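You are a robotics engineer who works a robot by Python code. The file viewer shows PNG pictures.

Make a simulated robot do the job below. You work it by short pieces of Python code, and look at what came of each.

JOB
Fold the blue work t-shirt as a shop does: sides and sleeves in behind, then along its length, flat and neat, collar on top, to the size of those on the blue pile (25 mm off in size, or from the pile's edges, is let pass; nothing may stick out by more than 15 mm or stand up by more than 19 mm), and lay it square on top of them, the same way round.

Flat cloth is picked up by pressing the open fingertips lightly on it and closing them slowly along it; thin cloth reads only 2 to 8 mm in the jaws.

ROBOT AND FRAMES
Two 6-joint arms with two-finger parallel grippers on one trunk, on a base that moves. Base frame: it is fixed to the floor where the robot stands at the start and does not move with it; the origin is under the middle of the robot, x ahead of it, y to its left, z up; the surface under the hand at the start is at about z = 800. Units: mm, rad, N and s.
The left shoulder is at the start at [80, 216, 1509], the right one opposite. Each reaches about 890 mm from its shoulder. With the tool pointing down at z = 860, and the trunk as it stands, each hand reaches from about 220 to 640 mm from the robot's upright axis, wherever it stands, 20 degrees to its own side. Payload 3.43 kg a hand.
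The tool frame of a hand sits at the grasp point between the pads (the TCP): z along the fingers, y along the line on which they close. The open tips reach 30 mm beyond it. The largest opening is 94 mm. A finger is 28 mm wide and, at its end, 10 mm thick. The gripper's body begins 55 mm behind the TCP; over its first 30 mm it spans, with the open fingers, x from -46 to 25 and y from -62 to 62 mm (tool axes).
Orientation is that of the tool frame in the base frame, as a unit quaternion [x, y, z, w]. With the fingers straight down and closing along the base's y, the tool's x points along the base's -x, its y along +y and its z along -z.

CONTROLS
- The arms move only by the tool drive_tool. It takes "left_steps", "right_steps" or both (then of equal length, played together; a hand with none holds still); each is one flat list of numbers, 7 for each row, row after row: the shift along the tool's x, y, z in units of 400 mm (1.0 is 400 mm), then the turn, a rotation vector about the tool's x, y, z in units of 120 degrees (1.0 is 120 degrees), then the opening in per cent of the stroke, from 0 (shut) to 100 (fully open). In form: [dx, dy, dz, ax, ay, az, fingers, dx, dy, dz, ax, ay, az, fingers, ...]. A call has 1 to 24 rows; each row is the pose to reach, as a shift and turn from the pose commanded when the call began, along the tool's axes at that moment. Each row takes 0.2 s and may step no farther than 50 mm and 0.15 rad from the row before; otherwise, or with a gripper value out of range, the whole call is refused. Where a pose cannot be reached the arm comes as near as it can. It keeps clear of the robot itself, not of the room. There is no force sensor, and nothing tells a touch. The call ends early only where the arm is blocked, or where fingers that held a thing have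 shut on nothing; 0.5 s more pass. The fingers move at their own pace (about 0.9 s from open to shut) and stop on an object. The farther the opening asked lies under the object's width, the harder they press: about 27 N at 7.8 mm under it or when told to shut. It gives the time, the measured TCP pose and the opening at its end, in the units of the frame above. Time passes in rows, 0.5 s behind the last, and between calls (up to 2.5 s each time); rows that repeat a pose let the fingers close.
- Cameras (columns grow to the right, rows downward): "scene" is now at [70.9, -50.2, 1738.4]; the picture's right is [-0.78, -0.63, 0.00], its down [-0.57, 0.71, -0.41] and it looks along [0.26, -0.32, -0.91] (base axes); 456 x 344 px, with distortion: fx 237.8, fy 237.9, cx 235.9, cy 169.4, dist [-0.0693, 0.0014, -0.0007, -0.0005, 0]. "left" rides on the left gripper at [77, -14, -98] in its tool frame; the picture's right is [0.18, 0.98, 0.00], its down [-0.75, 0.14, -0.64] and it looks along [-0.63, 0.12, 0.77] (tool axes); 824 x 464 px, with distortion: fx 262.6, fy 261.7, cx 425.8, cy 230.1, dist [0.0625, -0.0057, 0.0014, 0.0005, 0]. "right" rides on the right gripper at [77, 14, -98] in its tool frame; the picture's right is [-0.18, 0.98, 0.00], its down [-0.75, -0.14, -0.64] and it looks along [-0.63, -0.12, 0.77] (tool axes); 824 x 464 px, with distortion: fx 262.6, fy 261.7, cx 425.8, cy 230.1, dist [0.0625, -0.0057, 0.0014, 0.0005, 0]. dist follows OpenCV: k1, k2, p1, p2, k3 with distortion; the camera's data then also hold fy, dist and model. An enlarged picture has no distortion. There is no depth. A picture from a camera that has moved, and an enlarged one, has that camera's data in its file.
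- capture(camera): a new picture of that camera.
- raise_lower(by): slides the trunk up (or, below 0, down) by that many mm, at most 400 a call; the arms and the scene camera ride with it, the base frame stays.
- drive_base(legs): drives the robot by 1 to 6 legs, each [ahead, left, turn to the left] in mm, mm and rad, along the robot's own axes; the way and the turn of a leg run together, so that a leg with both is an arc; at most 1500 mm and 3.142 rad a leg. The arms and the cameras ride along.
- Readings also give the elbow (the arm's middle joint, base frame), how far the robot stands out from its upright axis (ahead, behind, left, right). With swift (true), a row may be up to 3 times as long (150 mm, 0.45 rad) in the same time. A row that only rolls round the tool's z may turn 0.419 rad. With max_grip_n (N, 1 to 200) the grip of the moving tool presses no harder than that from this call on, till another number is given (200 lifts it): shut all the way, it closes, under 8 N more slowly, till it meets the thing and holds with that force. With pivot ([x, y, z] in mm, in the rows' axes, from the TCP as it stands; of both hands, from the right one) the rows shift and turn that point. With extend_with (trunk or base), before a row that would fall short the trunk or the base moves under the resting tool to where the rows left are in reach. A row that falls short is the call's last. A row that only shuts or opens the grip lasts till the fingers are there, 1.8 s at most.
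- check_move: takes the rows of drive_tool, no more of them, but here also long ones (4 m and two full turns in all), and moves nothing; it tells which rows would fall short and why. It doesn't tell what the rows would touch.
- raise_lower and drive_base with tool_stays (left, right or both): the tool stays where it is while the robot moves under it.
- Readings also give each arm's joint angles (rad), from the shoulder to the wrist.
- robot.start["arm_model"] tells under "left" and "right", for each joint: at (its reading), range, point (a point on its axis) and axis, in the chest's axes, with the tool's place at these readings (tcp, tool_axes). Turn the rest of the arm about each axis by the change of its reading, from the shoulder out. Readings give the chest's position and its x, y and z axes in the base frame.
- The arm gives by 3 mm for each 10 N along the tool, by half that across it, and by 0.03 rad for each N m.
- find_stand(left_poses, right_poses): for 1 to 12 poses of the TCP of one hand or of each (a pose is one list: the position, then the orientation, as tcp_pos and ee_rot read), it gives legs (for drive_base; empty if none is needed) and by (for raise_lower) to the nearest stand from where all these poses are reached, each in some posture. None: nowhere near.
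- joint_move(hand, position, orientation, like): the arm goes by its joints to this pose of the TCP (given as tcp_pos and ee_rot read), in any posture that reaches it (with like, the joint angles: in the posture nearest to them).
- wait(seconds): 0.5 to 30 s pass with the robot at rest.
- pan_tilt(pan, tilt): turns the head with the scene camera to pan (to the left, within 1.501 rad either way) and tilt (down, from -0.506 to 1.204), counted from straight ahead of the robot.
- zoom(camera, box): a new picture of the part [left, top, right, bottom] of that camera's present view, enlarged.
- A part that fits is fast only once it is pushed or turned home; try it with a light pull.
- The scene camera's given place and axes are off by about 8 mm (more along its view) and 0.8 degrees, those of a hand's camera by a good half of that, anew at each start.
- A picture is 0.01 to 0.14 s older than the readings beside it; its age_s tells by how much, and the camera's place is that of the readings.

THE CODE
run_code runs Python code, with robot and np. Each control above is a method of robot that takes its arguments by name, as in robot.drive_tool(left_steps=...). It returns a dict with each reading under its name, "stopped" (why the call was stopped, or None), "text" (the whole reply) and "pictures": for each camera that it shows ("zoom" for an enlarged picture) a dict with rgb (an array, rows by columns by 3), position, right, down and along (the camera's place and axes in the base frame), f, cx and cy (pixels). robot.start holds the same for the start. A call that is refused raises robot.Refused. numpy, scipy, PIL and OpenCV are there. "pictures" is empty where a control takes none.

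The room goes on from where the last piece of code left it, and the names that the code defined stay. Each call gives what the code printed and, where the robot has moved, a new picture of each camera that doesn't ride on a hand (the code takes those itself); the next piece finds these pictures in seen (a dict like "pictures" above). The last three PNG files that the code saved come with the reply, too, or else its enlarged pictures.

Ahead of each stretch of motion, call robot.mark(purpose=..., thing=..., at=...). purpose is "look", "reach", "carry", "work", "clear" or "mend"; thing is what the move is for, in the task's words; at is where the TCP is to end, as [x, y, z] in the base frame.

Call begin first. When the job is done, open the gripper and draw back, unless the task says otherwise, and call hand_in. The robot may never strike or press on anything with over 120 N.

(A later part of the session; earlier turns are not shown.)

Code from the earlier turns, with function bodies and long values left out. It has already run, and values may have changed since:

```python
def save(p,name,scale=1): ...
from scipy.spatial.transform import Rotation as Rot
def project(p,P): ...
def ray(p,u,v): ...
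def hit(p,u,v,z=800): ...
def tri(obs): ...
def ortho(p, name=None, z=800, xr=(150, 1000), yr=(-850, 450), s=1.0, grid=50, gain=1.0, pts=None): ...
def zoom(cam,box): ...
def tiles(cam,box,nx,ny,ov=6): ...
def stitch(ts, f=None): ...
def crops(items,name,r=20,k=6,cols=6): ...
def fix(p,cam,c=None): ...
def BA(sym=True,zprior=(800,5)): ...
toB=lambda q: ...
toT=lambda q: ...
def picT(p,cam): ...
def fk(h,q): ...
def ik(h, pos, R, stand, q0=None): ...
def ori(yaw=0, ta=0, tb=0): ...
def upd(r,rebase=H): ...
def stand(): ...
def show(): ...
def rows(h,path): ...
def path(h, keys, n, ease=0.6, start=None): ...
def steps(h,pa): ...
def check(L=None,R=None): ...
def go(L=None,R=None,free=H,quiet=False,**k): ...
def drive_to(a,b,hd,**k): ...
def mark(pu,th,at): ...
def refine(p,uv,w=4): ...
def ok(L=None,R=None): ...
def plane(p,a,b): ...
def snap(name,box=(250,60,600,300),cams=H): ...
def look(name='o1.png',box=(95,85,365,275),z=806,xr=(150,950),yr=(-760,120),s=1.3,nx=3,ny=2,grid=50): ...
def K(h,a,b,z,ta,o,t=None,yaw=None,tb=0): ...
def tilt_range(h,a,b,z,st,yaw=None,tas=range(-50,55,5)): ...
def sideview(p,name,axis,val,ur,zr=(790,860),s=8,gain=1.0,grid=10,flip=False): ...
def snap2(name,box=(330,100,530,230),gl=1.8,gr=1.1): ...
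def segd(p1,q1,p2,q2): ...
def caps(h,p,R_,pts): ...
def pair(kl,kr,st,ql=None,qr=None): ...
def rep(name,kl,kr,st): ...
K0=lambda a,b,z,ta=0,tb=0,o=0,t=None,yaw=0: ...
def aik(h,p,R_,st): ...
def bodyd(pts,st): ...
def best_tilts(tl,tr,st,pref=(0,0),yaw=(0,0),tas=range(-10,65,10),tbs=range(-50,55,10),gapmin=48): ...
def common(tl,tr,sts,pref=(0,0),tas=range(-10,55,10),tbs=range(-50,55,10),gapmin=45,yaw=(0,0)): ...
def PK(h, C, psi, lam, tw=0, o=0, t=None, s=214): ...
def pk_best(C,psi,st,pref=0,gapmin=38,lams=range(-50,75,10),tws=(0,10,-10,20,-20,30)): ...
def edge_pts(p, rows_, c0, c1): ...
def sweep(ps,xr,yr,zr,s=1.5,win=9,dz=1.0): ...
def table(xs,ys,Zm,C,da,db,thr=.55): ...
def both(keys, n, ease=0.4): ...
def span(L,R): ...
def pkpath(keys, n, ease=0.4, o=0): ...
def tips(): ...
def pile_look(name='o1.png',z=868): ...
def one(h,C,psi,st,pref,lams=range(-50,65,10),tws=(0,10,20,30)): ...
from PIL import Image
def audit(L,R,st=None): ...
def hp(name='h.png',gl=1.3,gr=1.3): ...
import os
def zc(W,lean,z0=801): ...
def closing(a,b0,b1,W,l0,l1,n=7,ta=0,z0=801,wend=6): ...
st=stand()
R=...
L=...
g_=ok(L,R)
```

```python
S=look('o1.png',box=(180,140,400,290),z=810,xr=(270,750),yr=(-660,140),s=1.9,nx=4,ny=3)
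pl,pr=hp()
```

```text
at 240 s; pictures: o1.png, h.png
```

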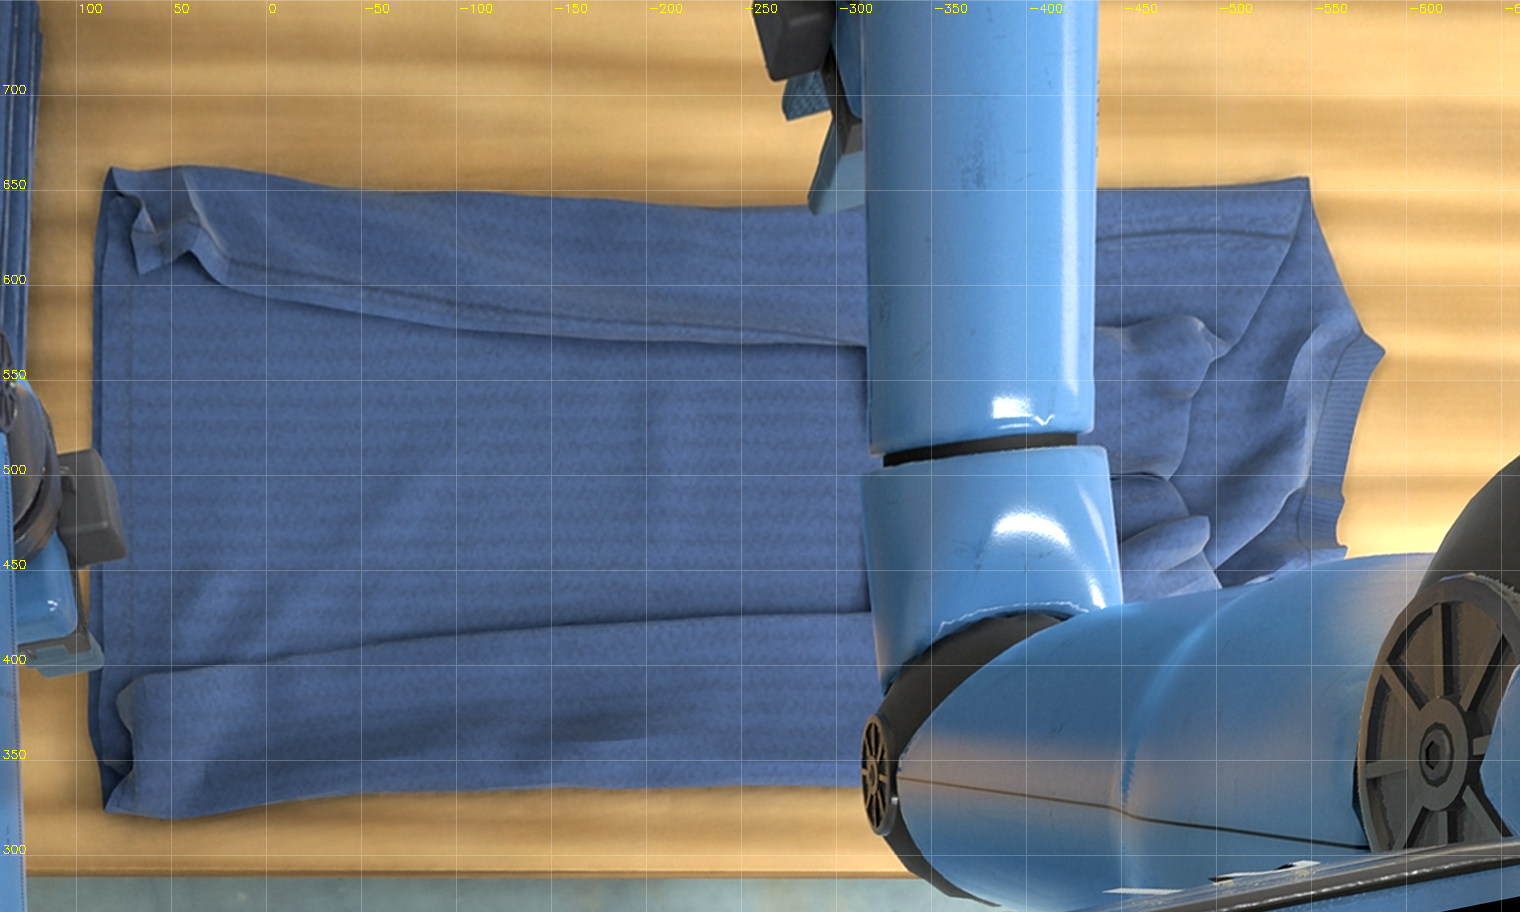

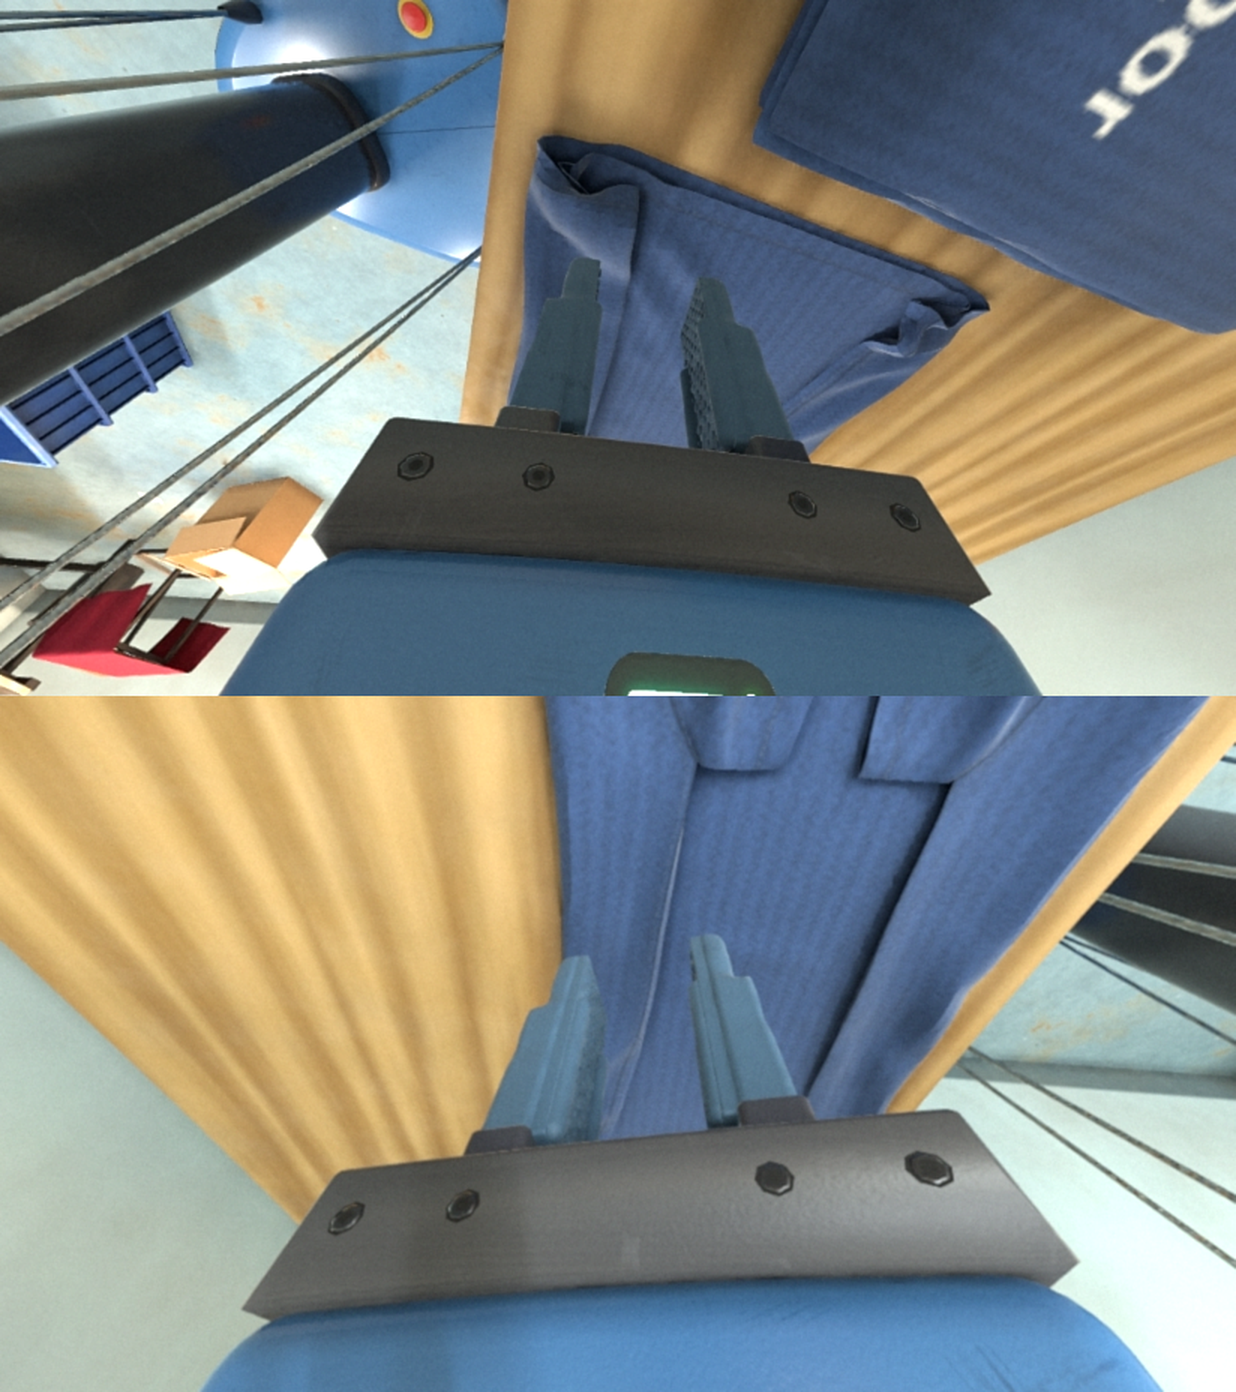

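```python
mark('mend','blue work t-shirt: stand for the side flaps',(510,-595,980))
drive_to(60,-245,0.0,tool_stays='left')
print(tips())
S=look('o1.png',box=(110,110,365,290),z=810,xr=(270,750),yr=(-660,140),s=1.9,nx=4,ny=3)
pl,pr=hp()
```

```text
left meas [382.9  79.2 965.1] cmd [382.9  79.2 965.1] rot err [0. 0. 0.] zax [-0. -0. -1.] open 34.6 q [0.405, -0.236, 0.0, 2.086, 0.002, -1.852, -1.799]
right meas [ 513.1 -587.3  980.4] cmd [ 513.1 -587.3  980.4] rot err [0. 0. 0.] zax [ 0. -0. -1.] open 33.2 q [0.34, 0.117, 0.0, 1.763, 0.0, -1.88, -1.74]
stand [  60.025 -243.321    0.007 1479.5  ] t 244.2 stopped None
[array([382.90312625,  79.15330642, 935.10006001]), array([ 513.157729  , -587.29865146,  950.40006   ])]
at 244 s; pictures: scene, o1.png, h.png
```

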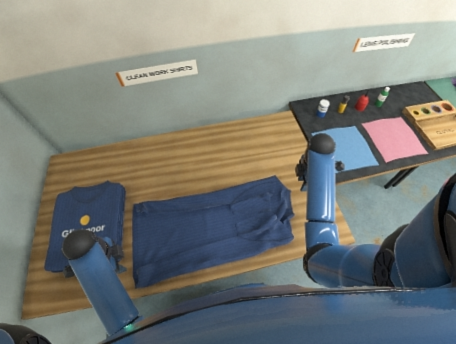

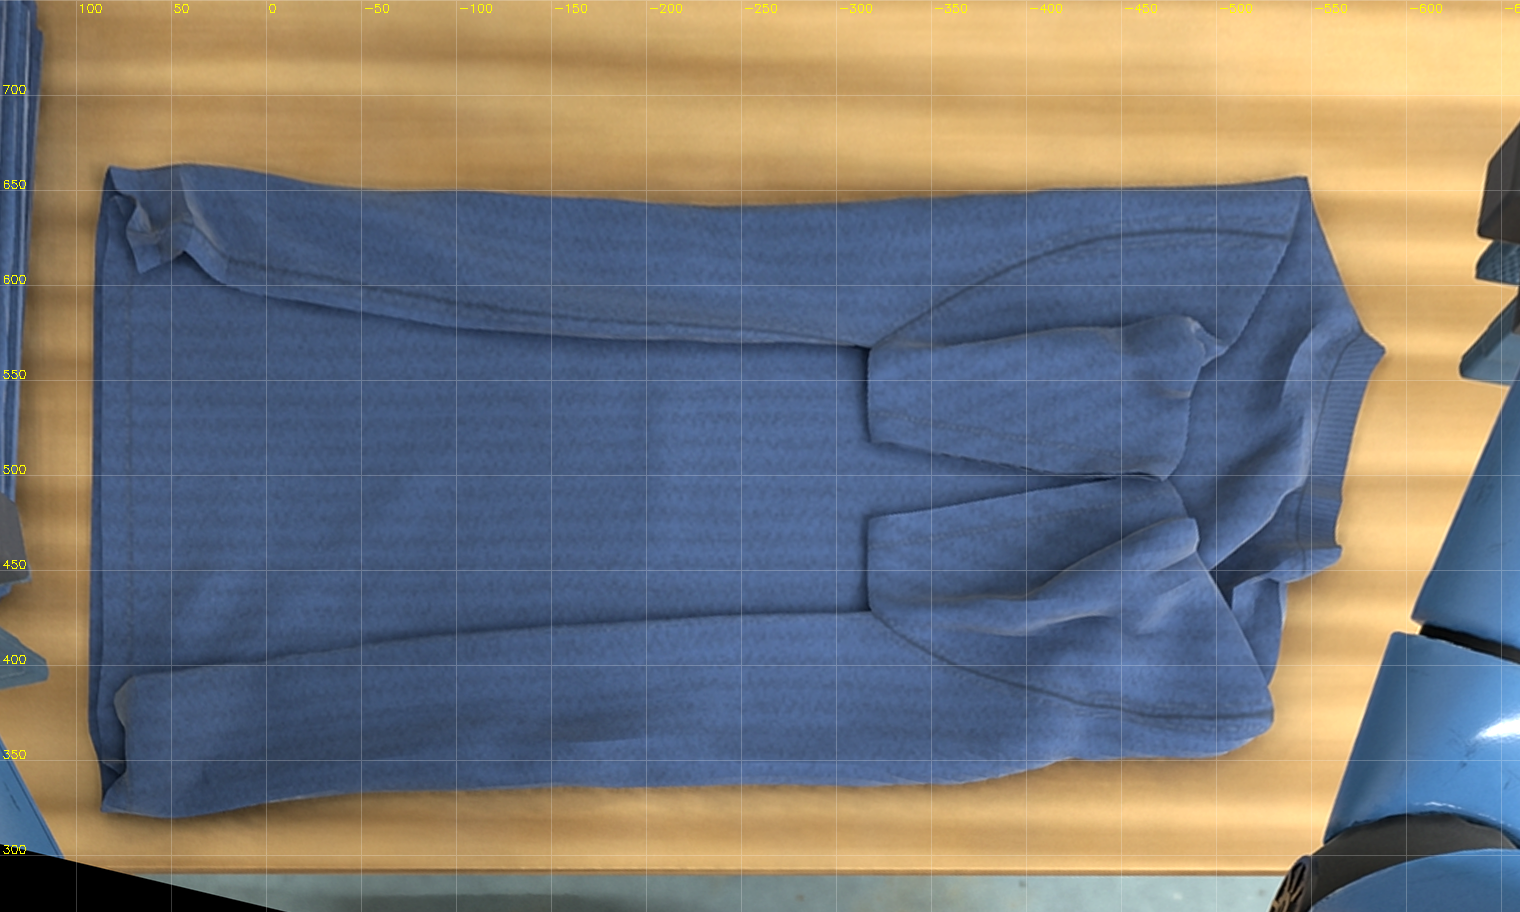

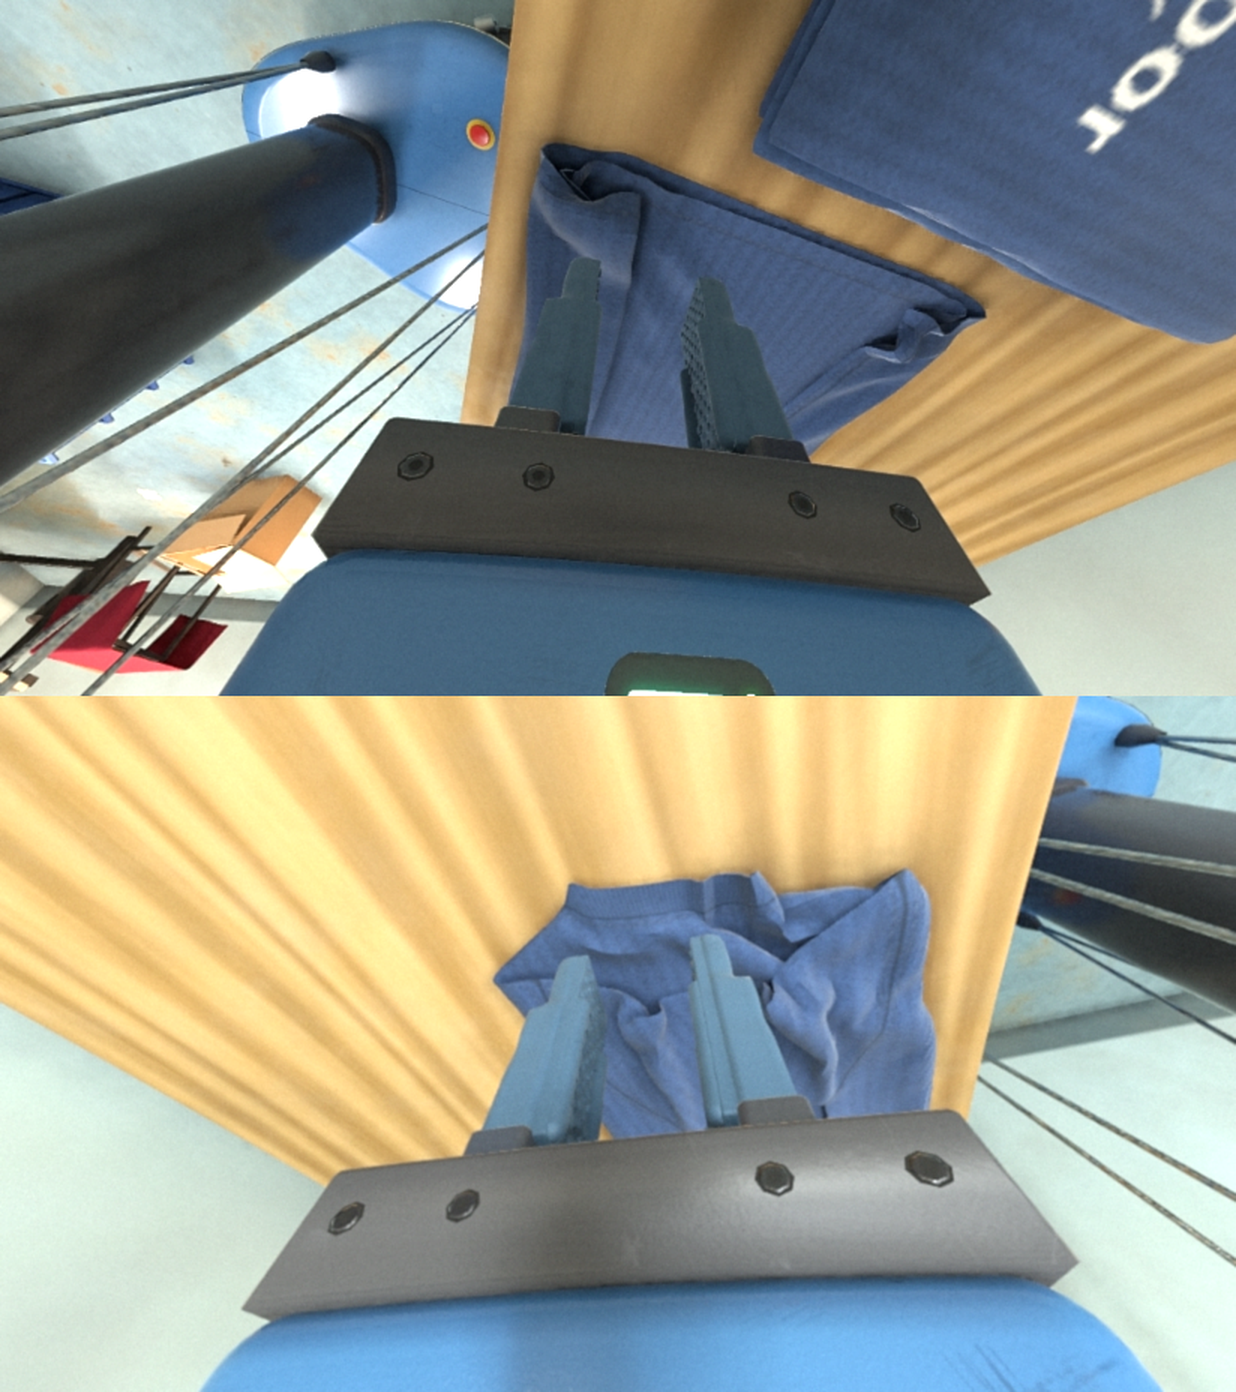

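```python
S2=stitch(tiles('scene',(222,168,305,255),3,3));PS=picT(S2,'scene')
ortho(PS,'o1.png',z=810,xr=(315,680),yr=(-610,-290),s=3.4,grid=25,gain=1.5)
zr=zoom('right',(310,90,650,290));Image.fromarray(np.clip(zr['rgb']*1.15,0,255).astype(np.uint8)).resize((1648,928),Image.LANCZOS).save('z.png')
zl=zoom('left',(340,80,680,280));Image.fromarray(np.clip(zl['rgb']*1.7,0,255).astype(np.uint8)).resize((1648,928),Image.LANCZOS).save('h.png')
```

```text
at 244 s; pictures: o1.png, z.png, h.png
```

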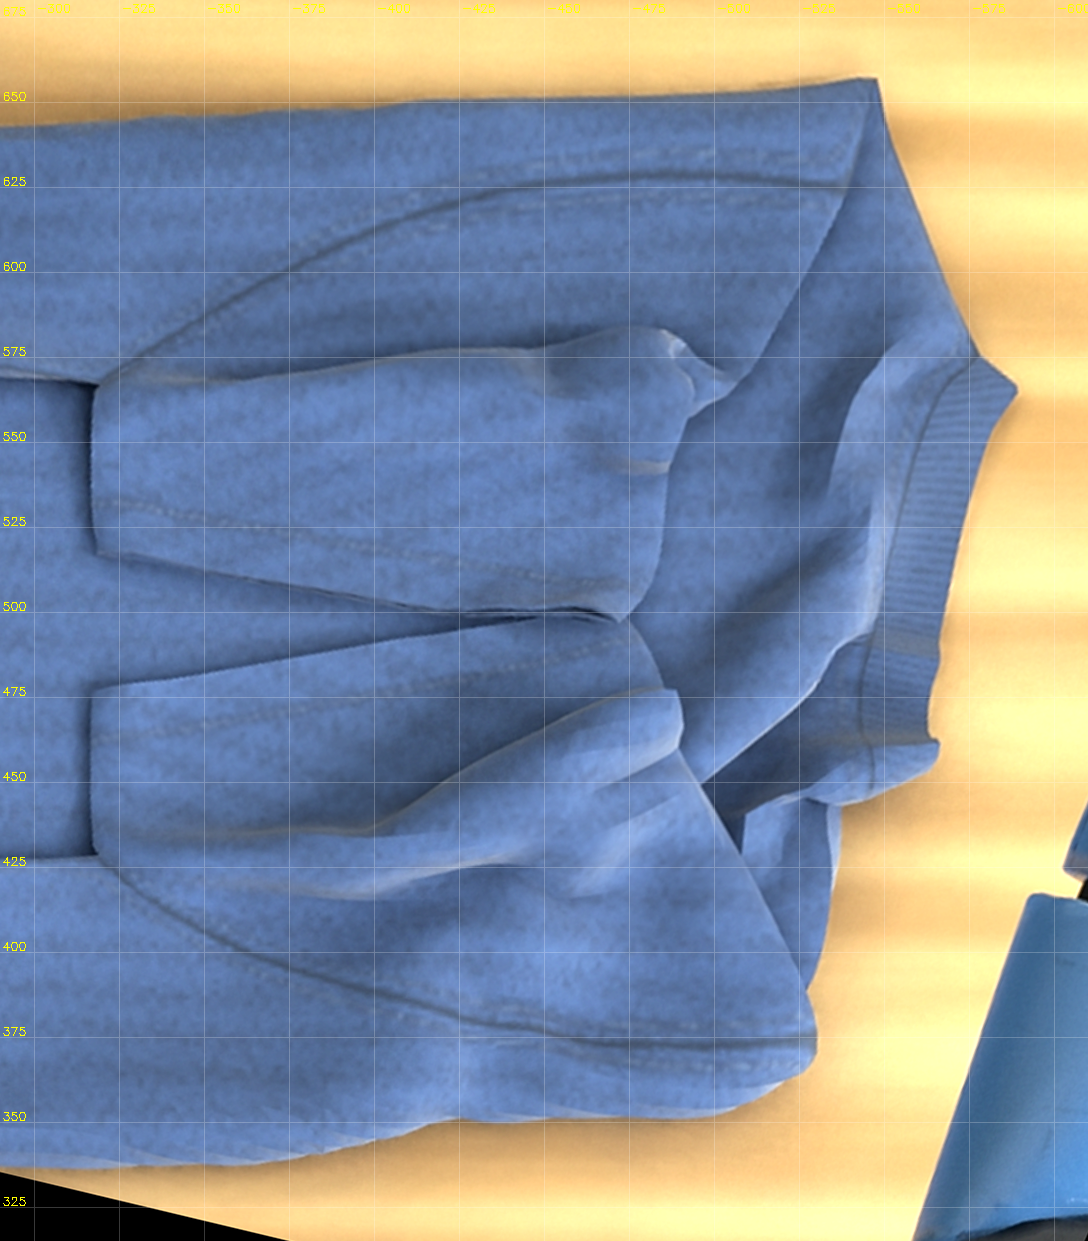

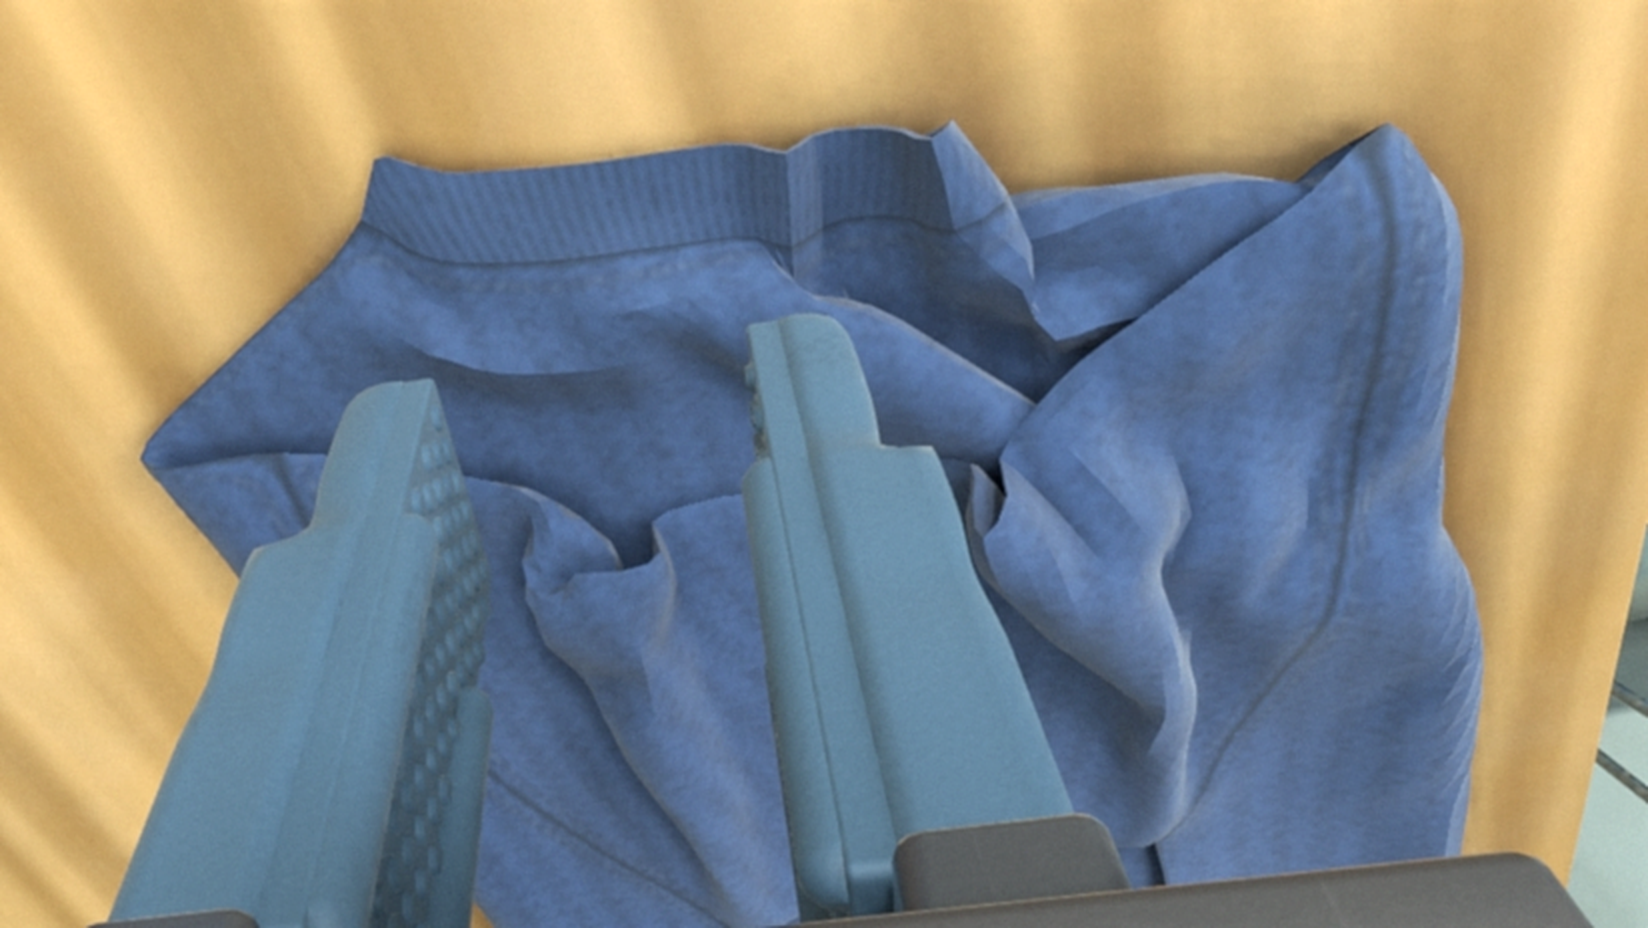

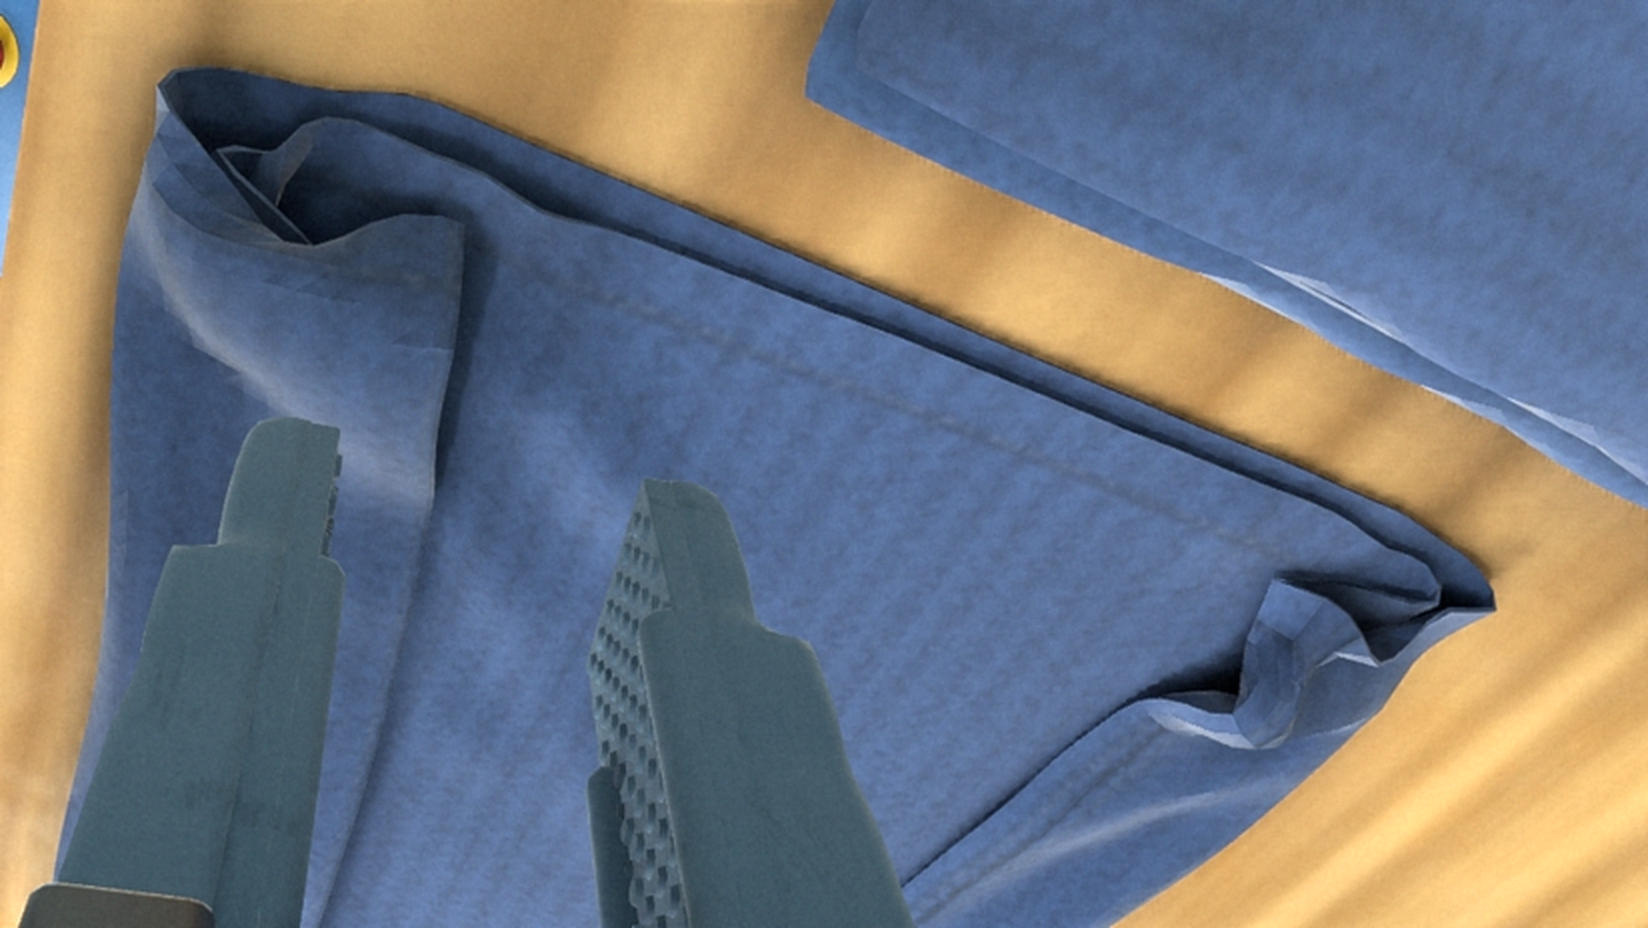

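```python
def bt(tl,tr,st,pref,yaw=(0,0),gap=38):
    return best_tilts(tl,tr,np.array(st),pref=pref,yaw=yaw,tas=range(-25,50,5),tbs=range(-40,45,10),gapmin=gap)
def single(h,tp,st,pref,yaw):
    c=[]
    for ta in range(-30,55,5):
        for tb in range(-40,45,10):
            p,R_,_=K0(*tp,ta,tb,yaw=yaw);o=aik(h,p,R_,np.array(st))
            if o and o[0]>.06 and bodyd(o[1],np.array(st))>190: c.append((np.hypot(ta-pref[0],1.3*(tb-pref[1])),ta,tb))
    return min(c)[1:] if c else None
for st in [(60,-420,0,1400),(40,-440,0,1380),(60,-460,-.1,1400),(30,-420,-.15,1380),(50,-470,0,1380)]:
    print(st)
    print('  A',bt((640,-544,802),(378,-517,802),st,(0,5)),bt((645,-585,872),(335,-580,872),st,(0,10)),bt((645,-612,808),(335,-612,808),st,(0,20)))
    print('  left',[single('left',p,st,pf,-90) for p,pf in(((395,10,808),(-20,0)),((470,10,812),(-20,0)),((610,10,808),(20,0)),((515,10,812),(20,0)))])
    print('  right',[single('right',p,st,pf,90) for p,pf in(((490,-535,815),(-20,0)),((590,-535,818),(-20,0)),((500,-535,815),(20,0)),((790,-535,802),(0,0)),((385,-535,820),(20,0)))])
```

```text
(60, -420, 0, 1400)
  A ((5, -10), (0, 0), 64) ((10, 0), (0, 10), 111) ((20, -10), (0, 20), 117)
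  left [(-20, 0), (-20, 0), (20, 0), (20, 0)]
  right [(-15, 0), (-20, 0), (20, 0), (25, 10), (20, 0)]
(40, -440, 0, 1380)
  A ((10, 0), (0, 10), 54) ((5, 0), (0, 10), 114) ((15, -10), (0, 20), 123)
  left [(-15, 0), (-20, 0), (20, 0), (20, 0)]
  right [(-10, 0), (-20, 0), (20, 0), (30, 10), (20, 0)]
(60, -460, -0.1, 1400)
  A ((0, 0), (0, 0), 45) ((5, 10), (0, 10), 91) ((10, 0), (0, 20), 125)
  left [(-20, 0), (-20, 0), (20, 0), (20, 0)]
  right [(-20, 0), (-20, 0), (20, 0), (45, 10), (20, 0)]
(30, -420, -0.15, 1380)
  A ((5, 0), (0, 0), 42) ((5, 0), (0, 10), 115) ((10, -10), (0, 20), 132)
  left [(-15, 0), (-20, 0), (20, 0), (20, 0)]
  right [(-20, 0), (-15, 0), (20, 0), None, (20, 0)]
(50, -470, 0, 1380)
  A ((5, 0), (0, 10), 55) ((5, 10), (0, 10), 89) ((15, 0), (0, 20), 117)
  left [(-20, 0), (-20, 0), (20, 0), (20, 0)]
  right [(-15, 0), (-20, 0), (20, 0), (30, 0), (20, 0)]
at 244 s; pictures: none, as the robot has not moved
```

```python
mark('mend','blue work t-shirt: shoulder corners, to stretch out the pleat',(638,-548,915))
drive_to(60,-440,0.0,tool_stays='right')
L=path('left',[K0(520,-330,965,2,0,36,.5,yaw=-40),K0(640,-548,975,5,0,36,1)],18,ease=.4)
R=path('right',[K0(410,-560,968,0,2,38,.5,yaw=36),K0(378,-522,975,0,4,38,1)],18,ease=.4)
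g_=ok(L,R);print([x[2] for x in audit(L,R)])
```

```text
left meas [ 384.8 -120.3  965.1] cmd [ 384.8 -120.3  965.1] rot err [0. 0. 0.] zax [-0. -0. -1.] open 34.6 q [0.405, -0.236, 0.0, 2.086, 0.002, -1.852, -1.799]
right meas [ 514.4 -587.5  980.6] cmd [ 514.4 -587.5  980.6] rot err [0. 0. 0.] zax [ 0. -0. -1.] open 33.2 q [-0.183, 0.08, 0.0, 1.808, -0.003, -1.888, -1.225]
stand [  60.718 -441.633    0.003 1479.5  ] t 248.8 stopped None
[('left', 38.5, 0.108), ('right', 14.4, 0.121)] every row is in reach
[293, 296, 291, 267, 243, 217, 194, 166, 136, 112, 98, 95, 83, 72, 60, 51, 43, 35]
at 249 s; pictures: scene
```

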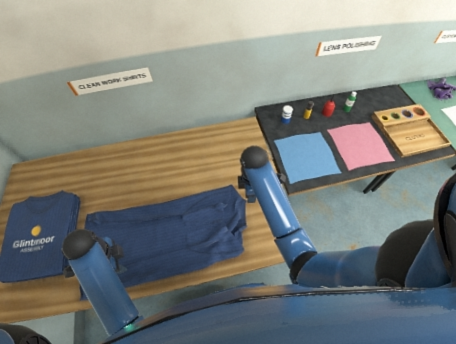

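```python
L=path('left',[K0(520,-330,965,2,0,36,.5,yaw=-40),K0(640,-548,975,5,0,36,1)],17,ease=.4)
R=path('right',[K0(410,-565,968,0,5,38,.5,yaw=36),K0(376,-530,975,0,10,38,1)],17,ease=.4)
g_=ok(L,R);print([x[2] for x in audit(L,R)][-3:])
if g_:
    go(L,R,quiet=True)
    r=robot.raise_lower(by=-90);upd(r);show()
    pl,pr=hp()
    zl=zoom('left',(320,40,640,260));zr=zoom('right',(300,20,620,240))
    PL=picT(zl,'left');PR=picT(zr,'right')
    ortho(PL,'a.png',z=808,xr=(540,700),yr=(-620,-460),s=4,grid=20,gain=1.4)
    ortho(PR,'b.png',z=820,xr=(320,480),yr=(-620,-460),s=4,grid=20,gain=1.4)
    Image.fromarray(np.hstack([np.array(Image.open(f)) for f in('a.png','b.png')])).save('o1.png')
    for f in('a.png','b.png'): os.remove(f)
```

```text
[('left', 40.9, 0.115), ('right', 15.1, 0.127)] every row is in reach
[76, 70, 63]
left meas [ 637.5 -548.3  915.5] cmd [ 637.5 -548.3  915.5] rot err [0. 0. 0.] zax [ 0.09  0.   -1.  ] open 34.6 q [-0.595, 0.686, 0.0, 0.96, -0.049, -1.573, 0.592]
right meas [ 376.6 -535.3  915.5] cmd [ 376.6 -535.3  915.5] rot err [0. 0. 0.] zax [ 0.    0.17 -0.98] open 36.1 q [-0.349, -0.26, 0.0, 2.224, 0.173, -1.895, 0.412]
stand [  60.847 -441.815    0.003 1389.8  ] t 254.4 stopped None
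at 254 s; pictures: scene, h.png, o1.png
```

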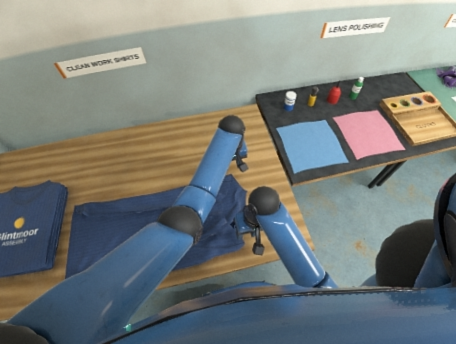

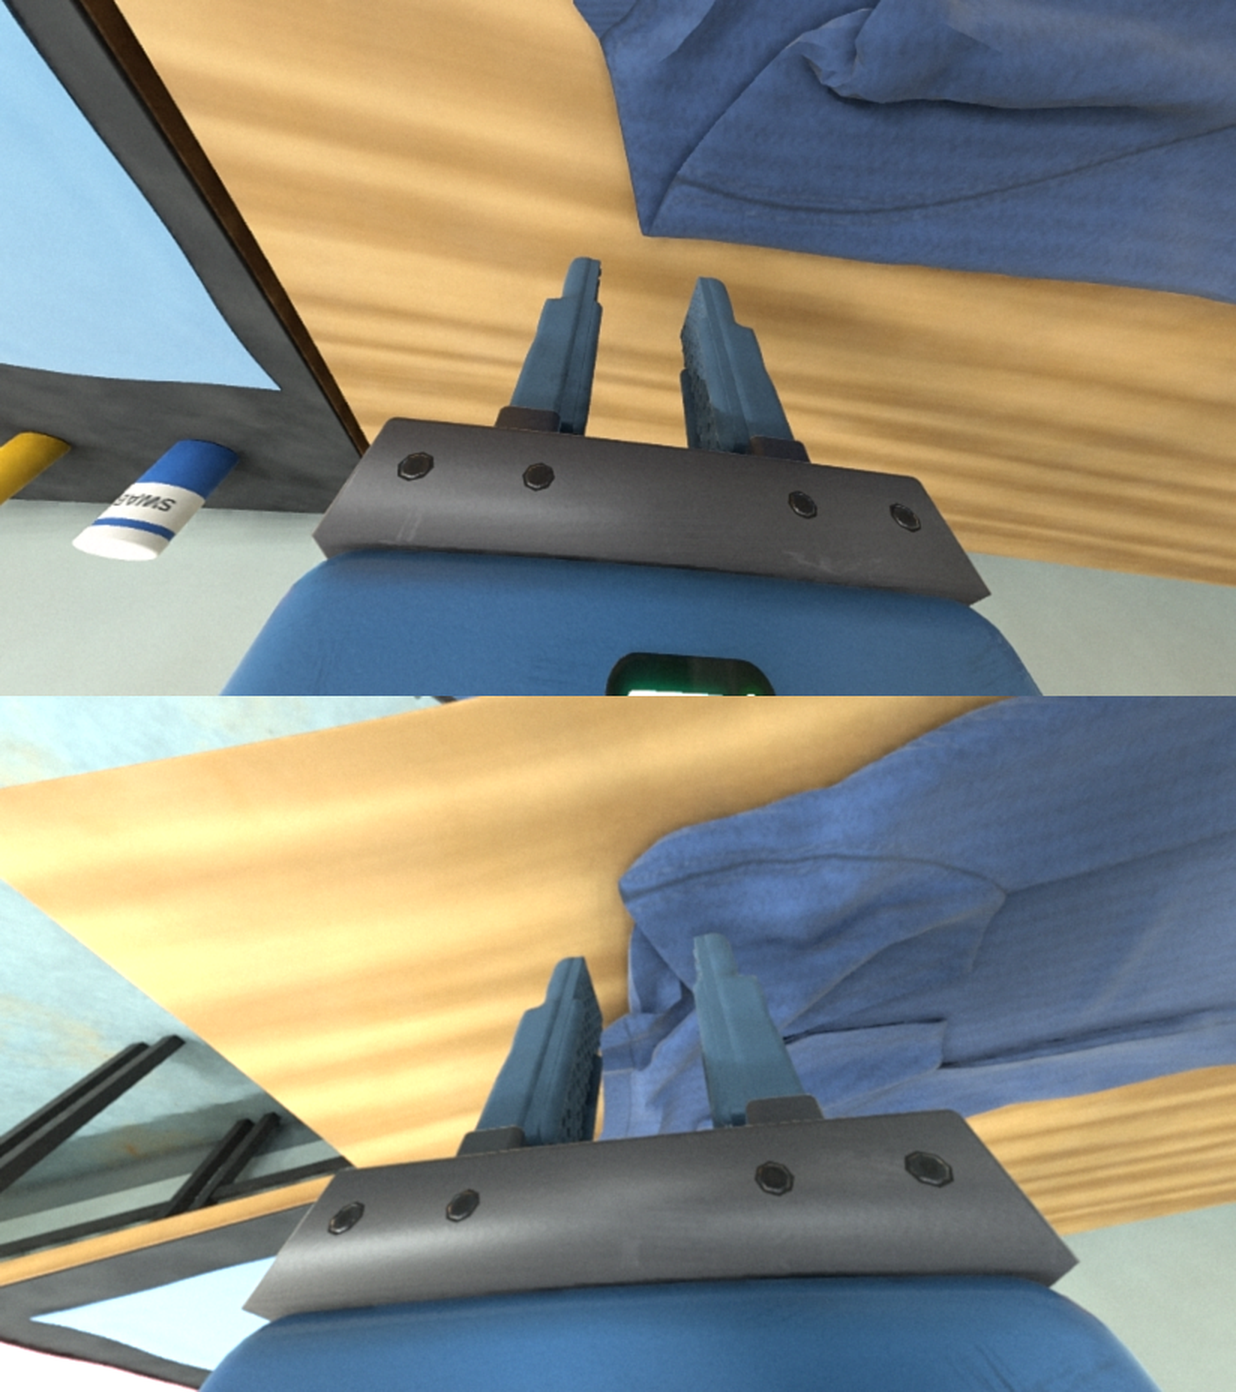

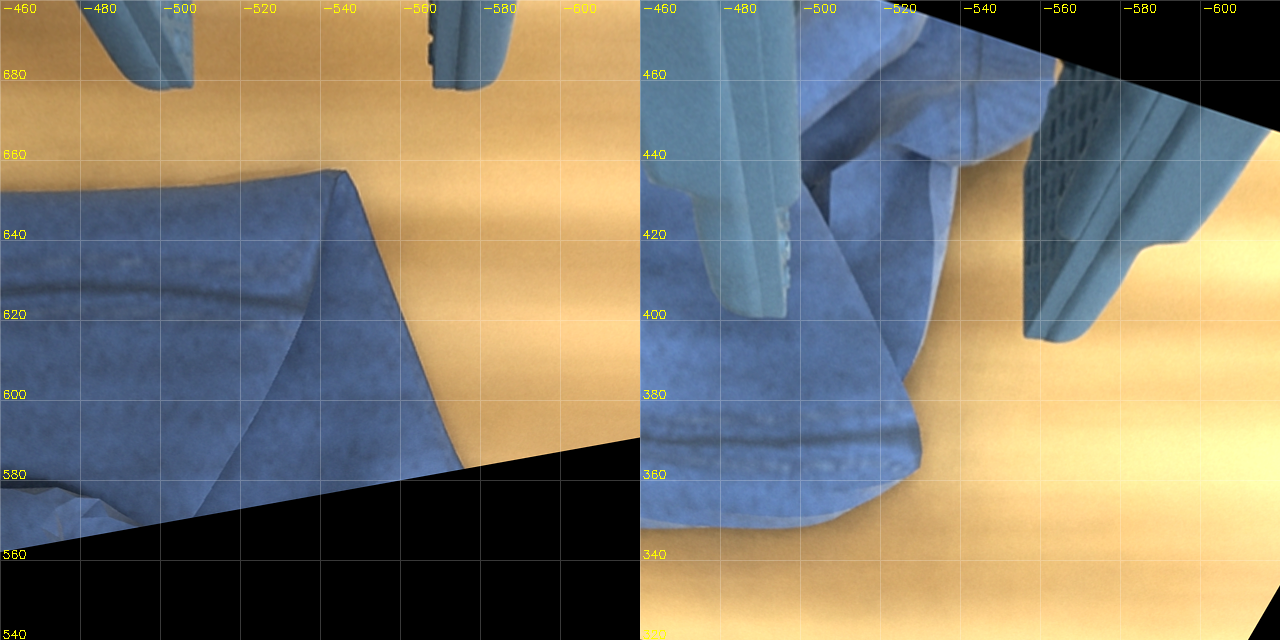

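```python
def pinch(c,yaw,W,lean,n=8,ta=0,z0=802,adv=0,wend=6,lean1=None):
    # c: middle between the tips (a,b); closing axis n=Rz(yaw)*b; tips lean toward +n by lean; adv: shift along n while closing
    nn=np.array([-np.sin(np.radians(yaw)),np.cos(np.radians(yaw)),0]);Rz=Rot.from_euler('z',yaw,degrees=True).as_matrix()
    lean1=lean if lean1 is None else lean1
    def pose(f,w,o,dz=0):
        l=lean+(lean1-lean)*f;R_=Rz@ori(0,ta,l);tp=np.array([c[0],c[1],zc(w,l,z0)+dz+14*abs(np.sin(np.radians(ta)))*.7])+adv*f*nn
        return (tp-30*R_[:,2],R_,o)
    out=[]
    for i in range(1,n+1):
        f=min(i/(n-2),1);w=W+(wend-W)*f;out.append(pose(f,w,w if i<n-2 else 0))
    return pose(0,W,W),pose(0,W,W,32),out
l0,l1,lc=pinch((636,-539),21,36,4,adv=5,ta=4)
r0,r1,rc=pinch((378,-517),-10,38,7,adv=4)
L=path('left',[l1+(.55,),l0+(1,)],7,ease=.7)+lc
R=path('right',[r1+(.55,),r0+(1,)],7,ease=.7)+rc
g_=ok(L,R);print([x[2] for x in audit(L,R)])
mark('mend','blue work t-shirt: shoulder corners, to stretch out the pleat',(634,-536,833))
if g_:
    go(L,R,free=())
    zs=snap2('z.png',gl=1.6,gr=1.3)
```

```text
[('left', 19.4, 0.138), ('right', 19.3, 0.068)] every row is in reach
[61, 55, 50, 56, 66, None, None, None, None, None, None, None, None, None, None]
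left meas [ 632.7 -537.1  834.9] cmd [ 633.  -537.   833.2] rot err [-0.003 -0.001  0.003] zax [ 0.04  0.09 -1.  ] open 4.2 q [-0.599, 0.876, 0.0, 0.33, -0.101, -1.223, 0.998]
right meas [ 377.3 -516.9  834.4] cmd [ 378.1 -516.7  833. ] rot err [-0.002  0.002 -0.003] zax [ 0.02  0.12 -0.99] open 4.6 q [-0.461, -0.267, 0.0, 1.976, 0.098, -1.639, 0.651]
stand [  60.042 -441.84     0.003 1389.9  ] t 264.2 stopped None
at 264 s; pictures: scene, z.png
```

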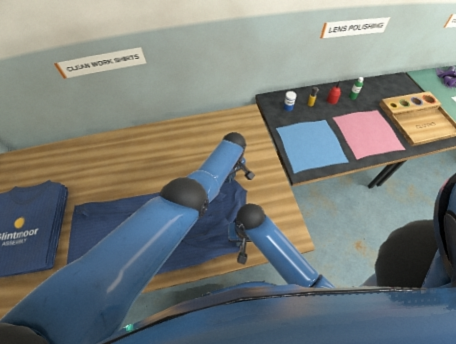

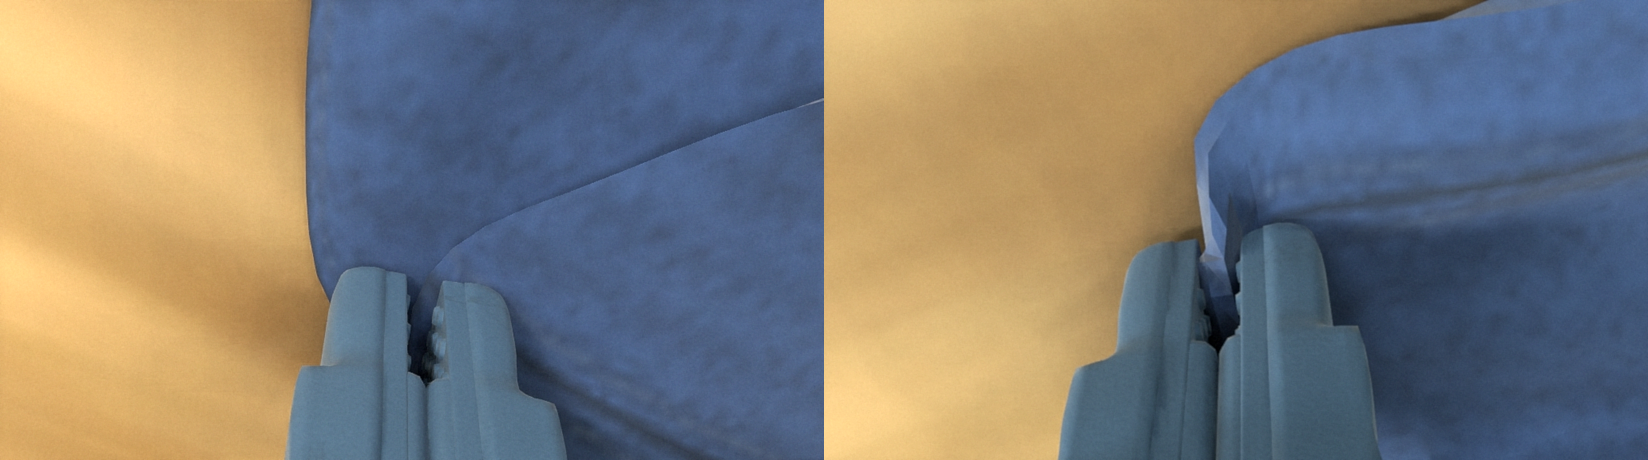

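```python
L=path('left',[K0(638,-545,832,5,4,0,.35,yaw=18),K0(650,-572,868,10,2,0,1,yaw=15)],9,ease=.6)
R=path('right',[K0(370,-525,832,0,8,0,.35,yaw=-12),K0(338,-568,868,0,10,0,1,yaw=-18)],9,ease=.6)
g_=ok(L,R)
mark('mend','blue work t-shirt: stretch the shoulders flat',(645,-573,898))
if g_:
    go(L,R,free=())
    pl,pr=hp()
    Image.fromarray(np.clip(zoom('scene',(150,140,290,270))['rgb']*1.3,0,255).astype(np.uint8)).resize((1000,760),Image.LANCZOS).save('s.png')
```

```text
[('left', 13.0, 0.03), ('right', 16.5, 0.03)] every row is in reach
left meas [ 645.3 -572.3  897.6] cmd [ 644.8 -573.   897.5] rot err [-0.006  0.001 -0.   ] zax [ 0.17  0.03 -0.98] open 3.8 q [-0.646, 0.735, 0.0, 0.806, -0.129, -1.421, 0.915]
right meas [ 337.4 -573.2  897.1] cmd [ 338.  -573.2  897.5] rot err [-0.003  0.006  0.001] zax [-0.01  0.17 -0.99] open 4.4 q [-0.241, -0.412, 0.0, 2.276, 0.175, -1.826, 0.604]
stand [  61.029 -441.685    0.003 1389.8  ] t 266.6 stopped None
at 267 s; pictures: scene, h.png, s.png
```

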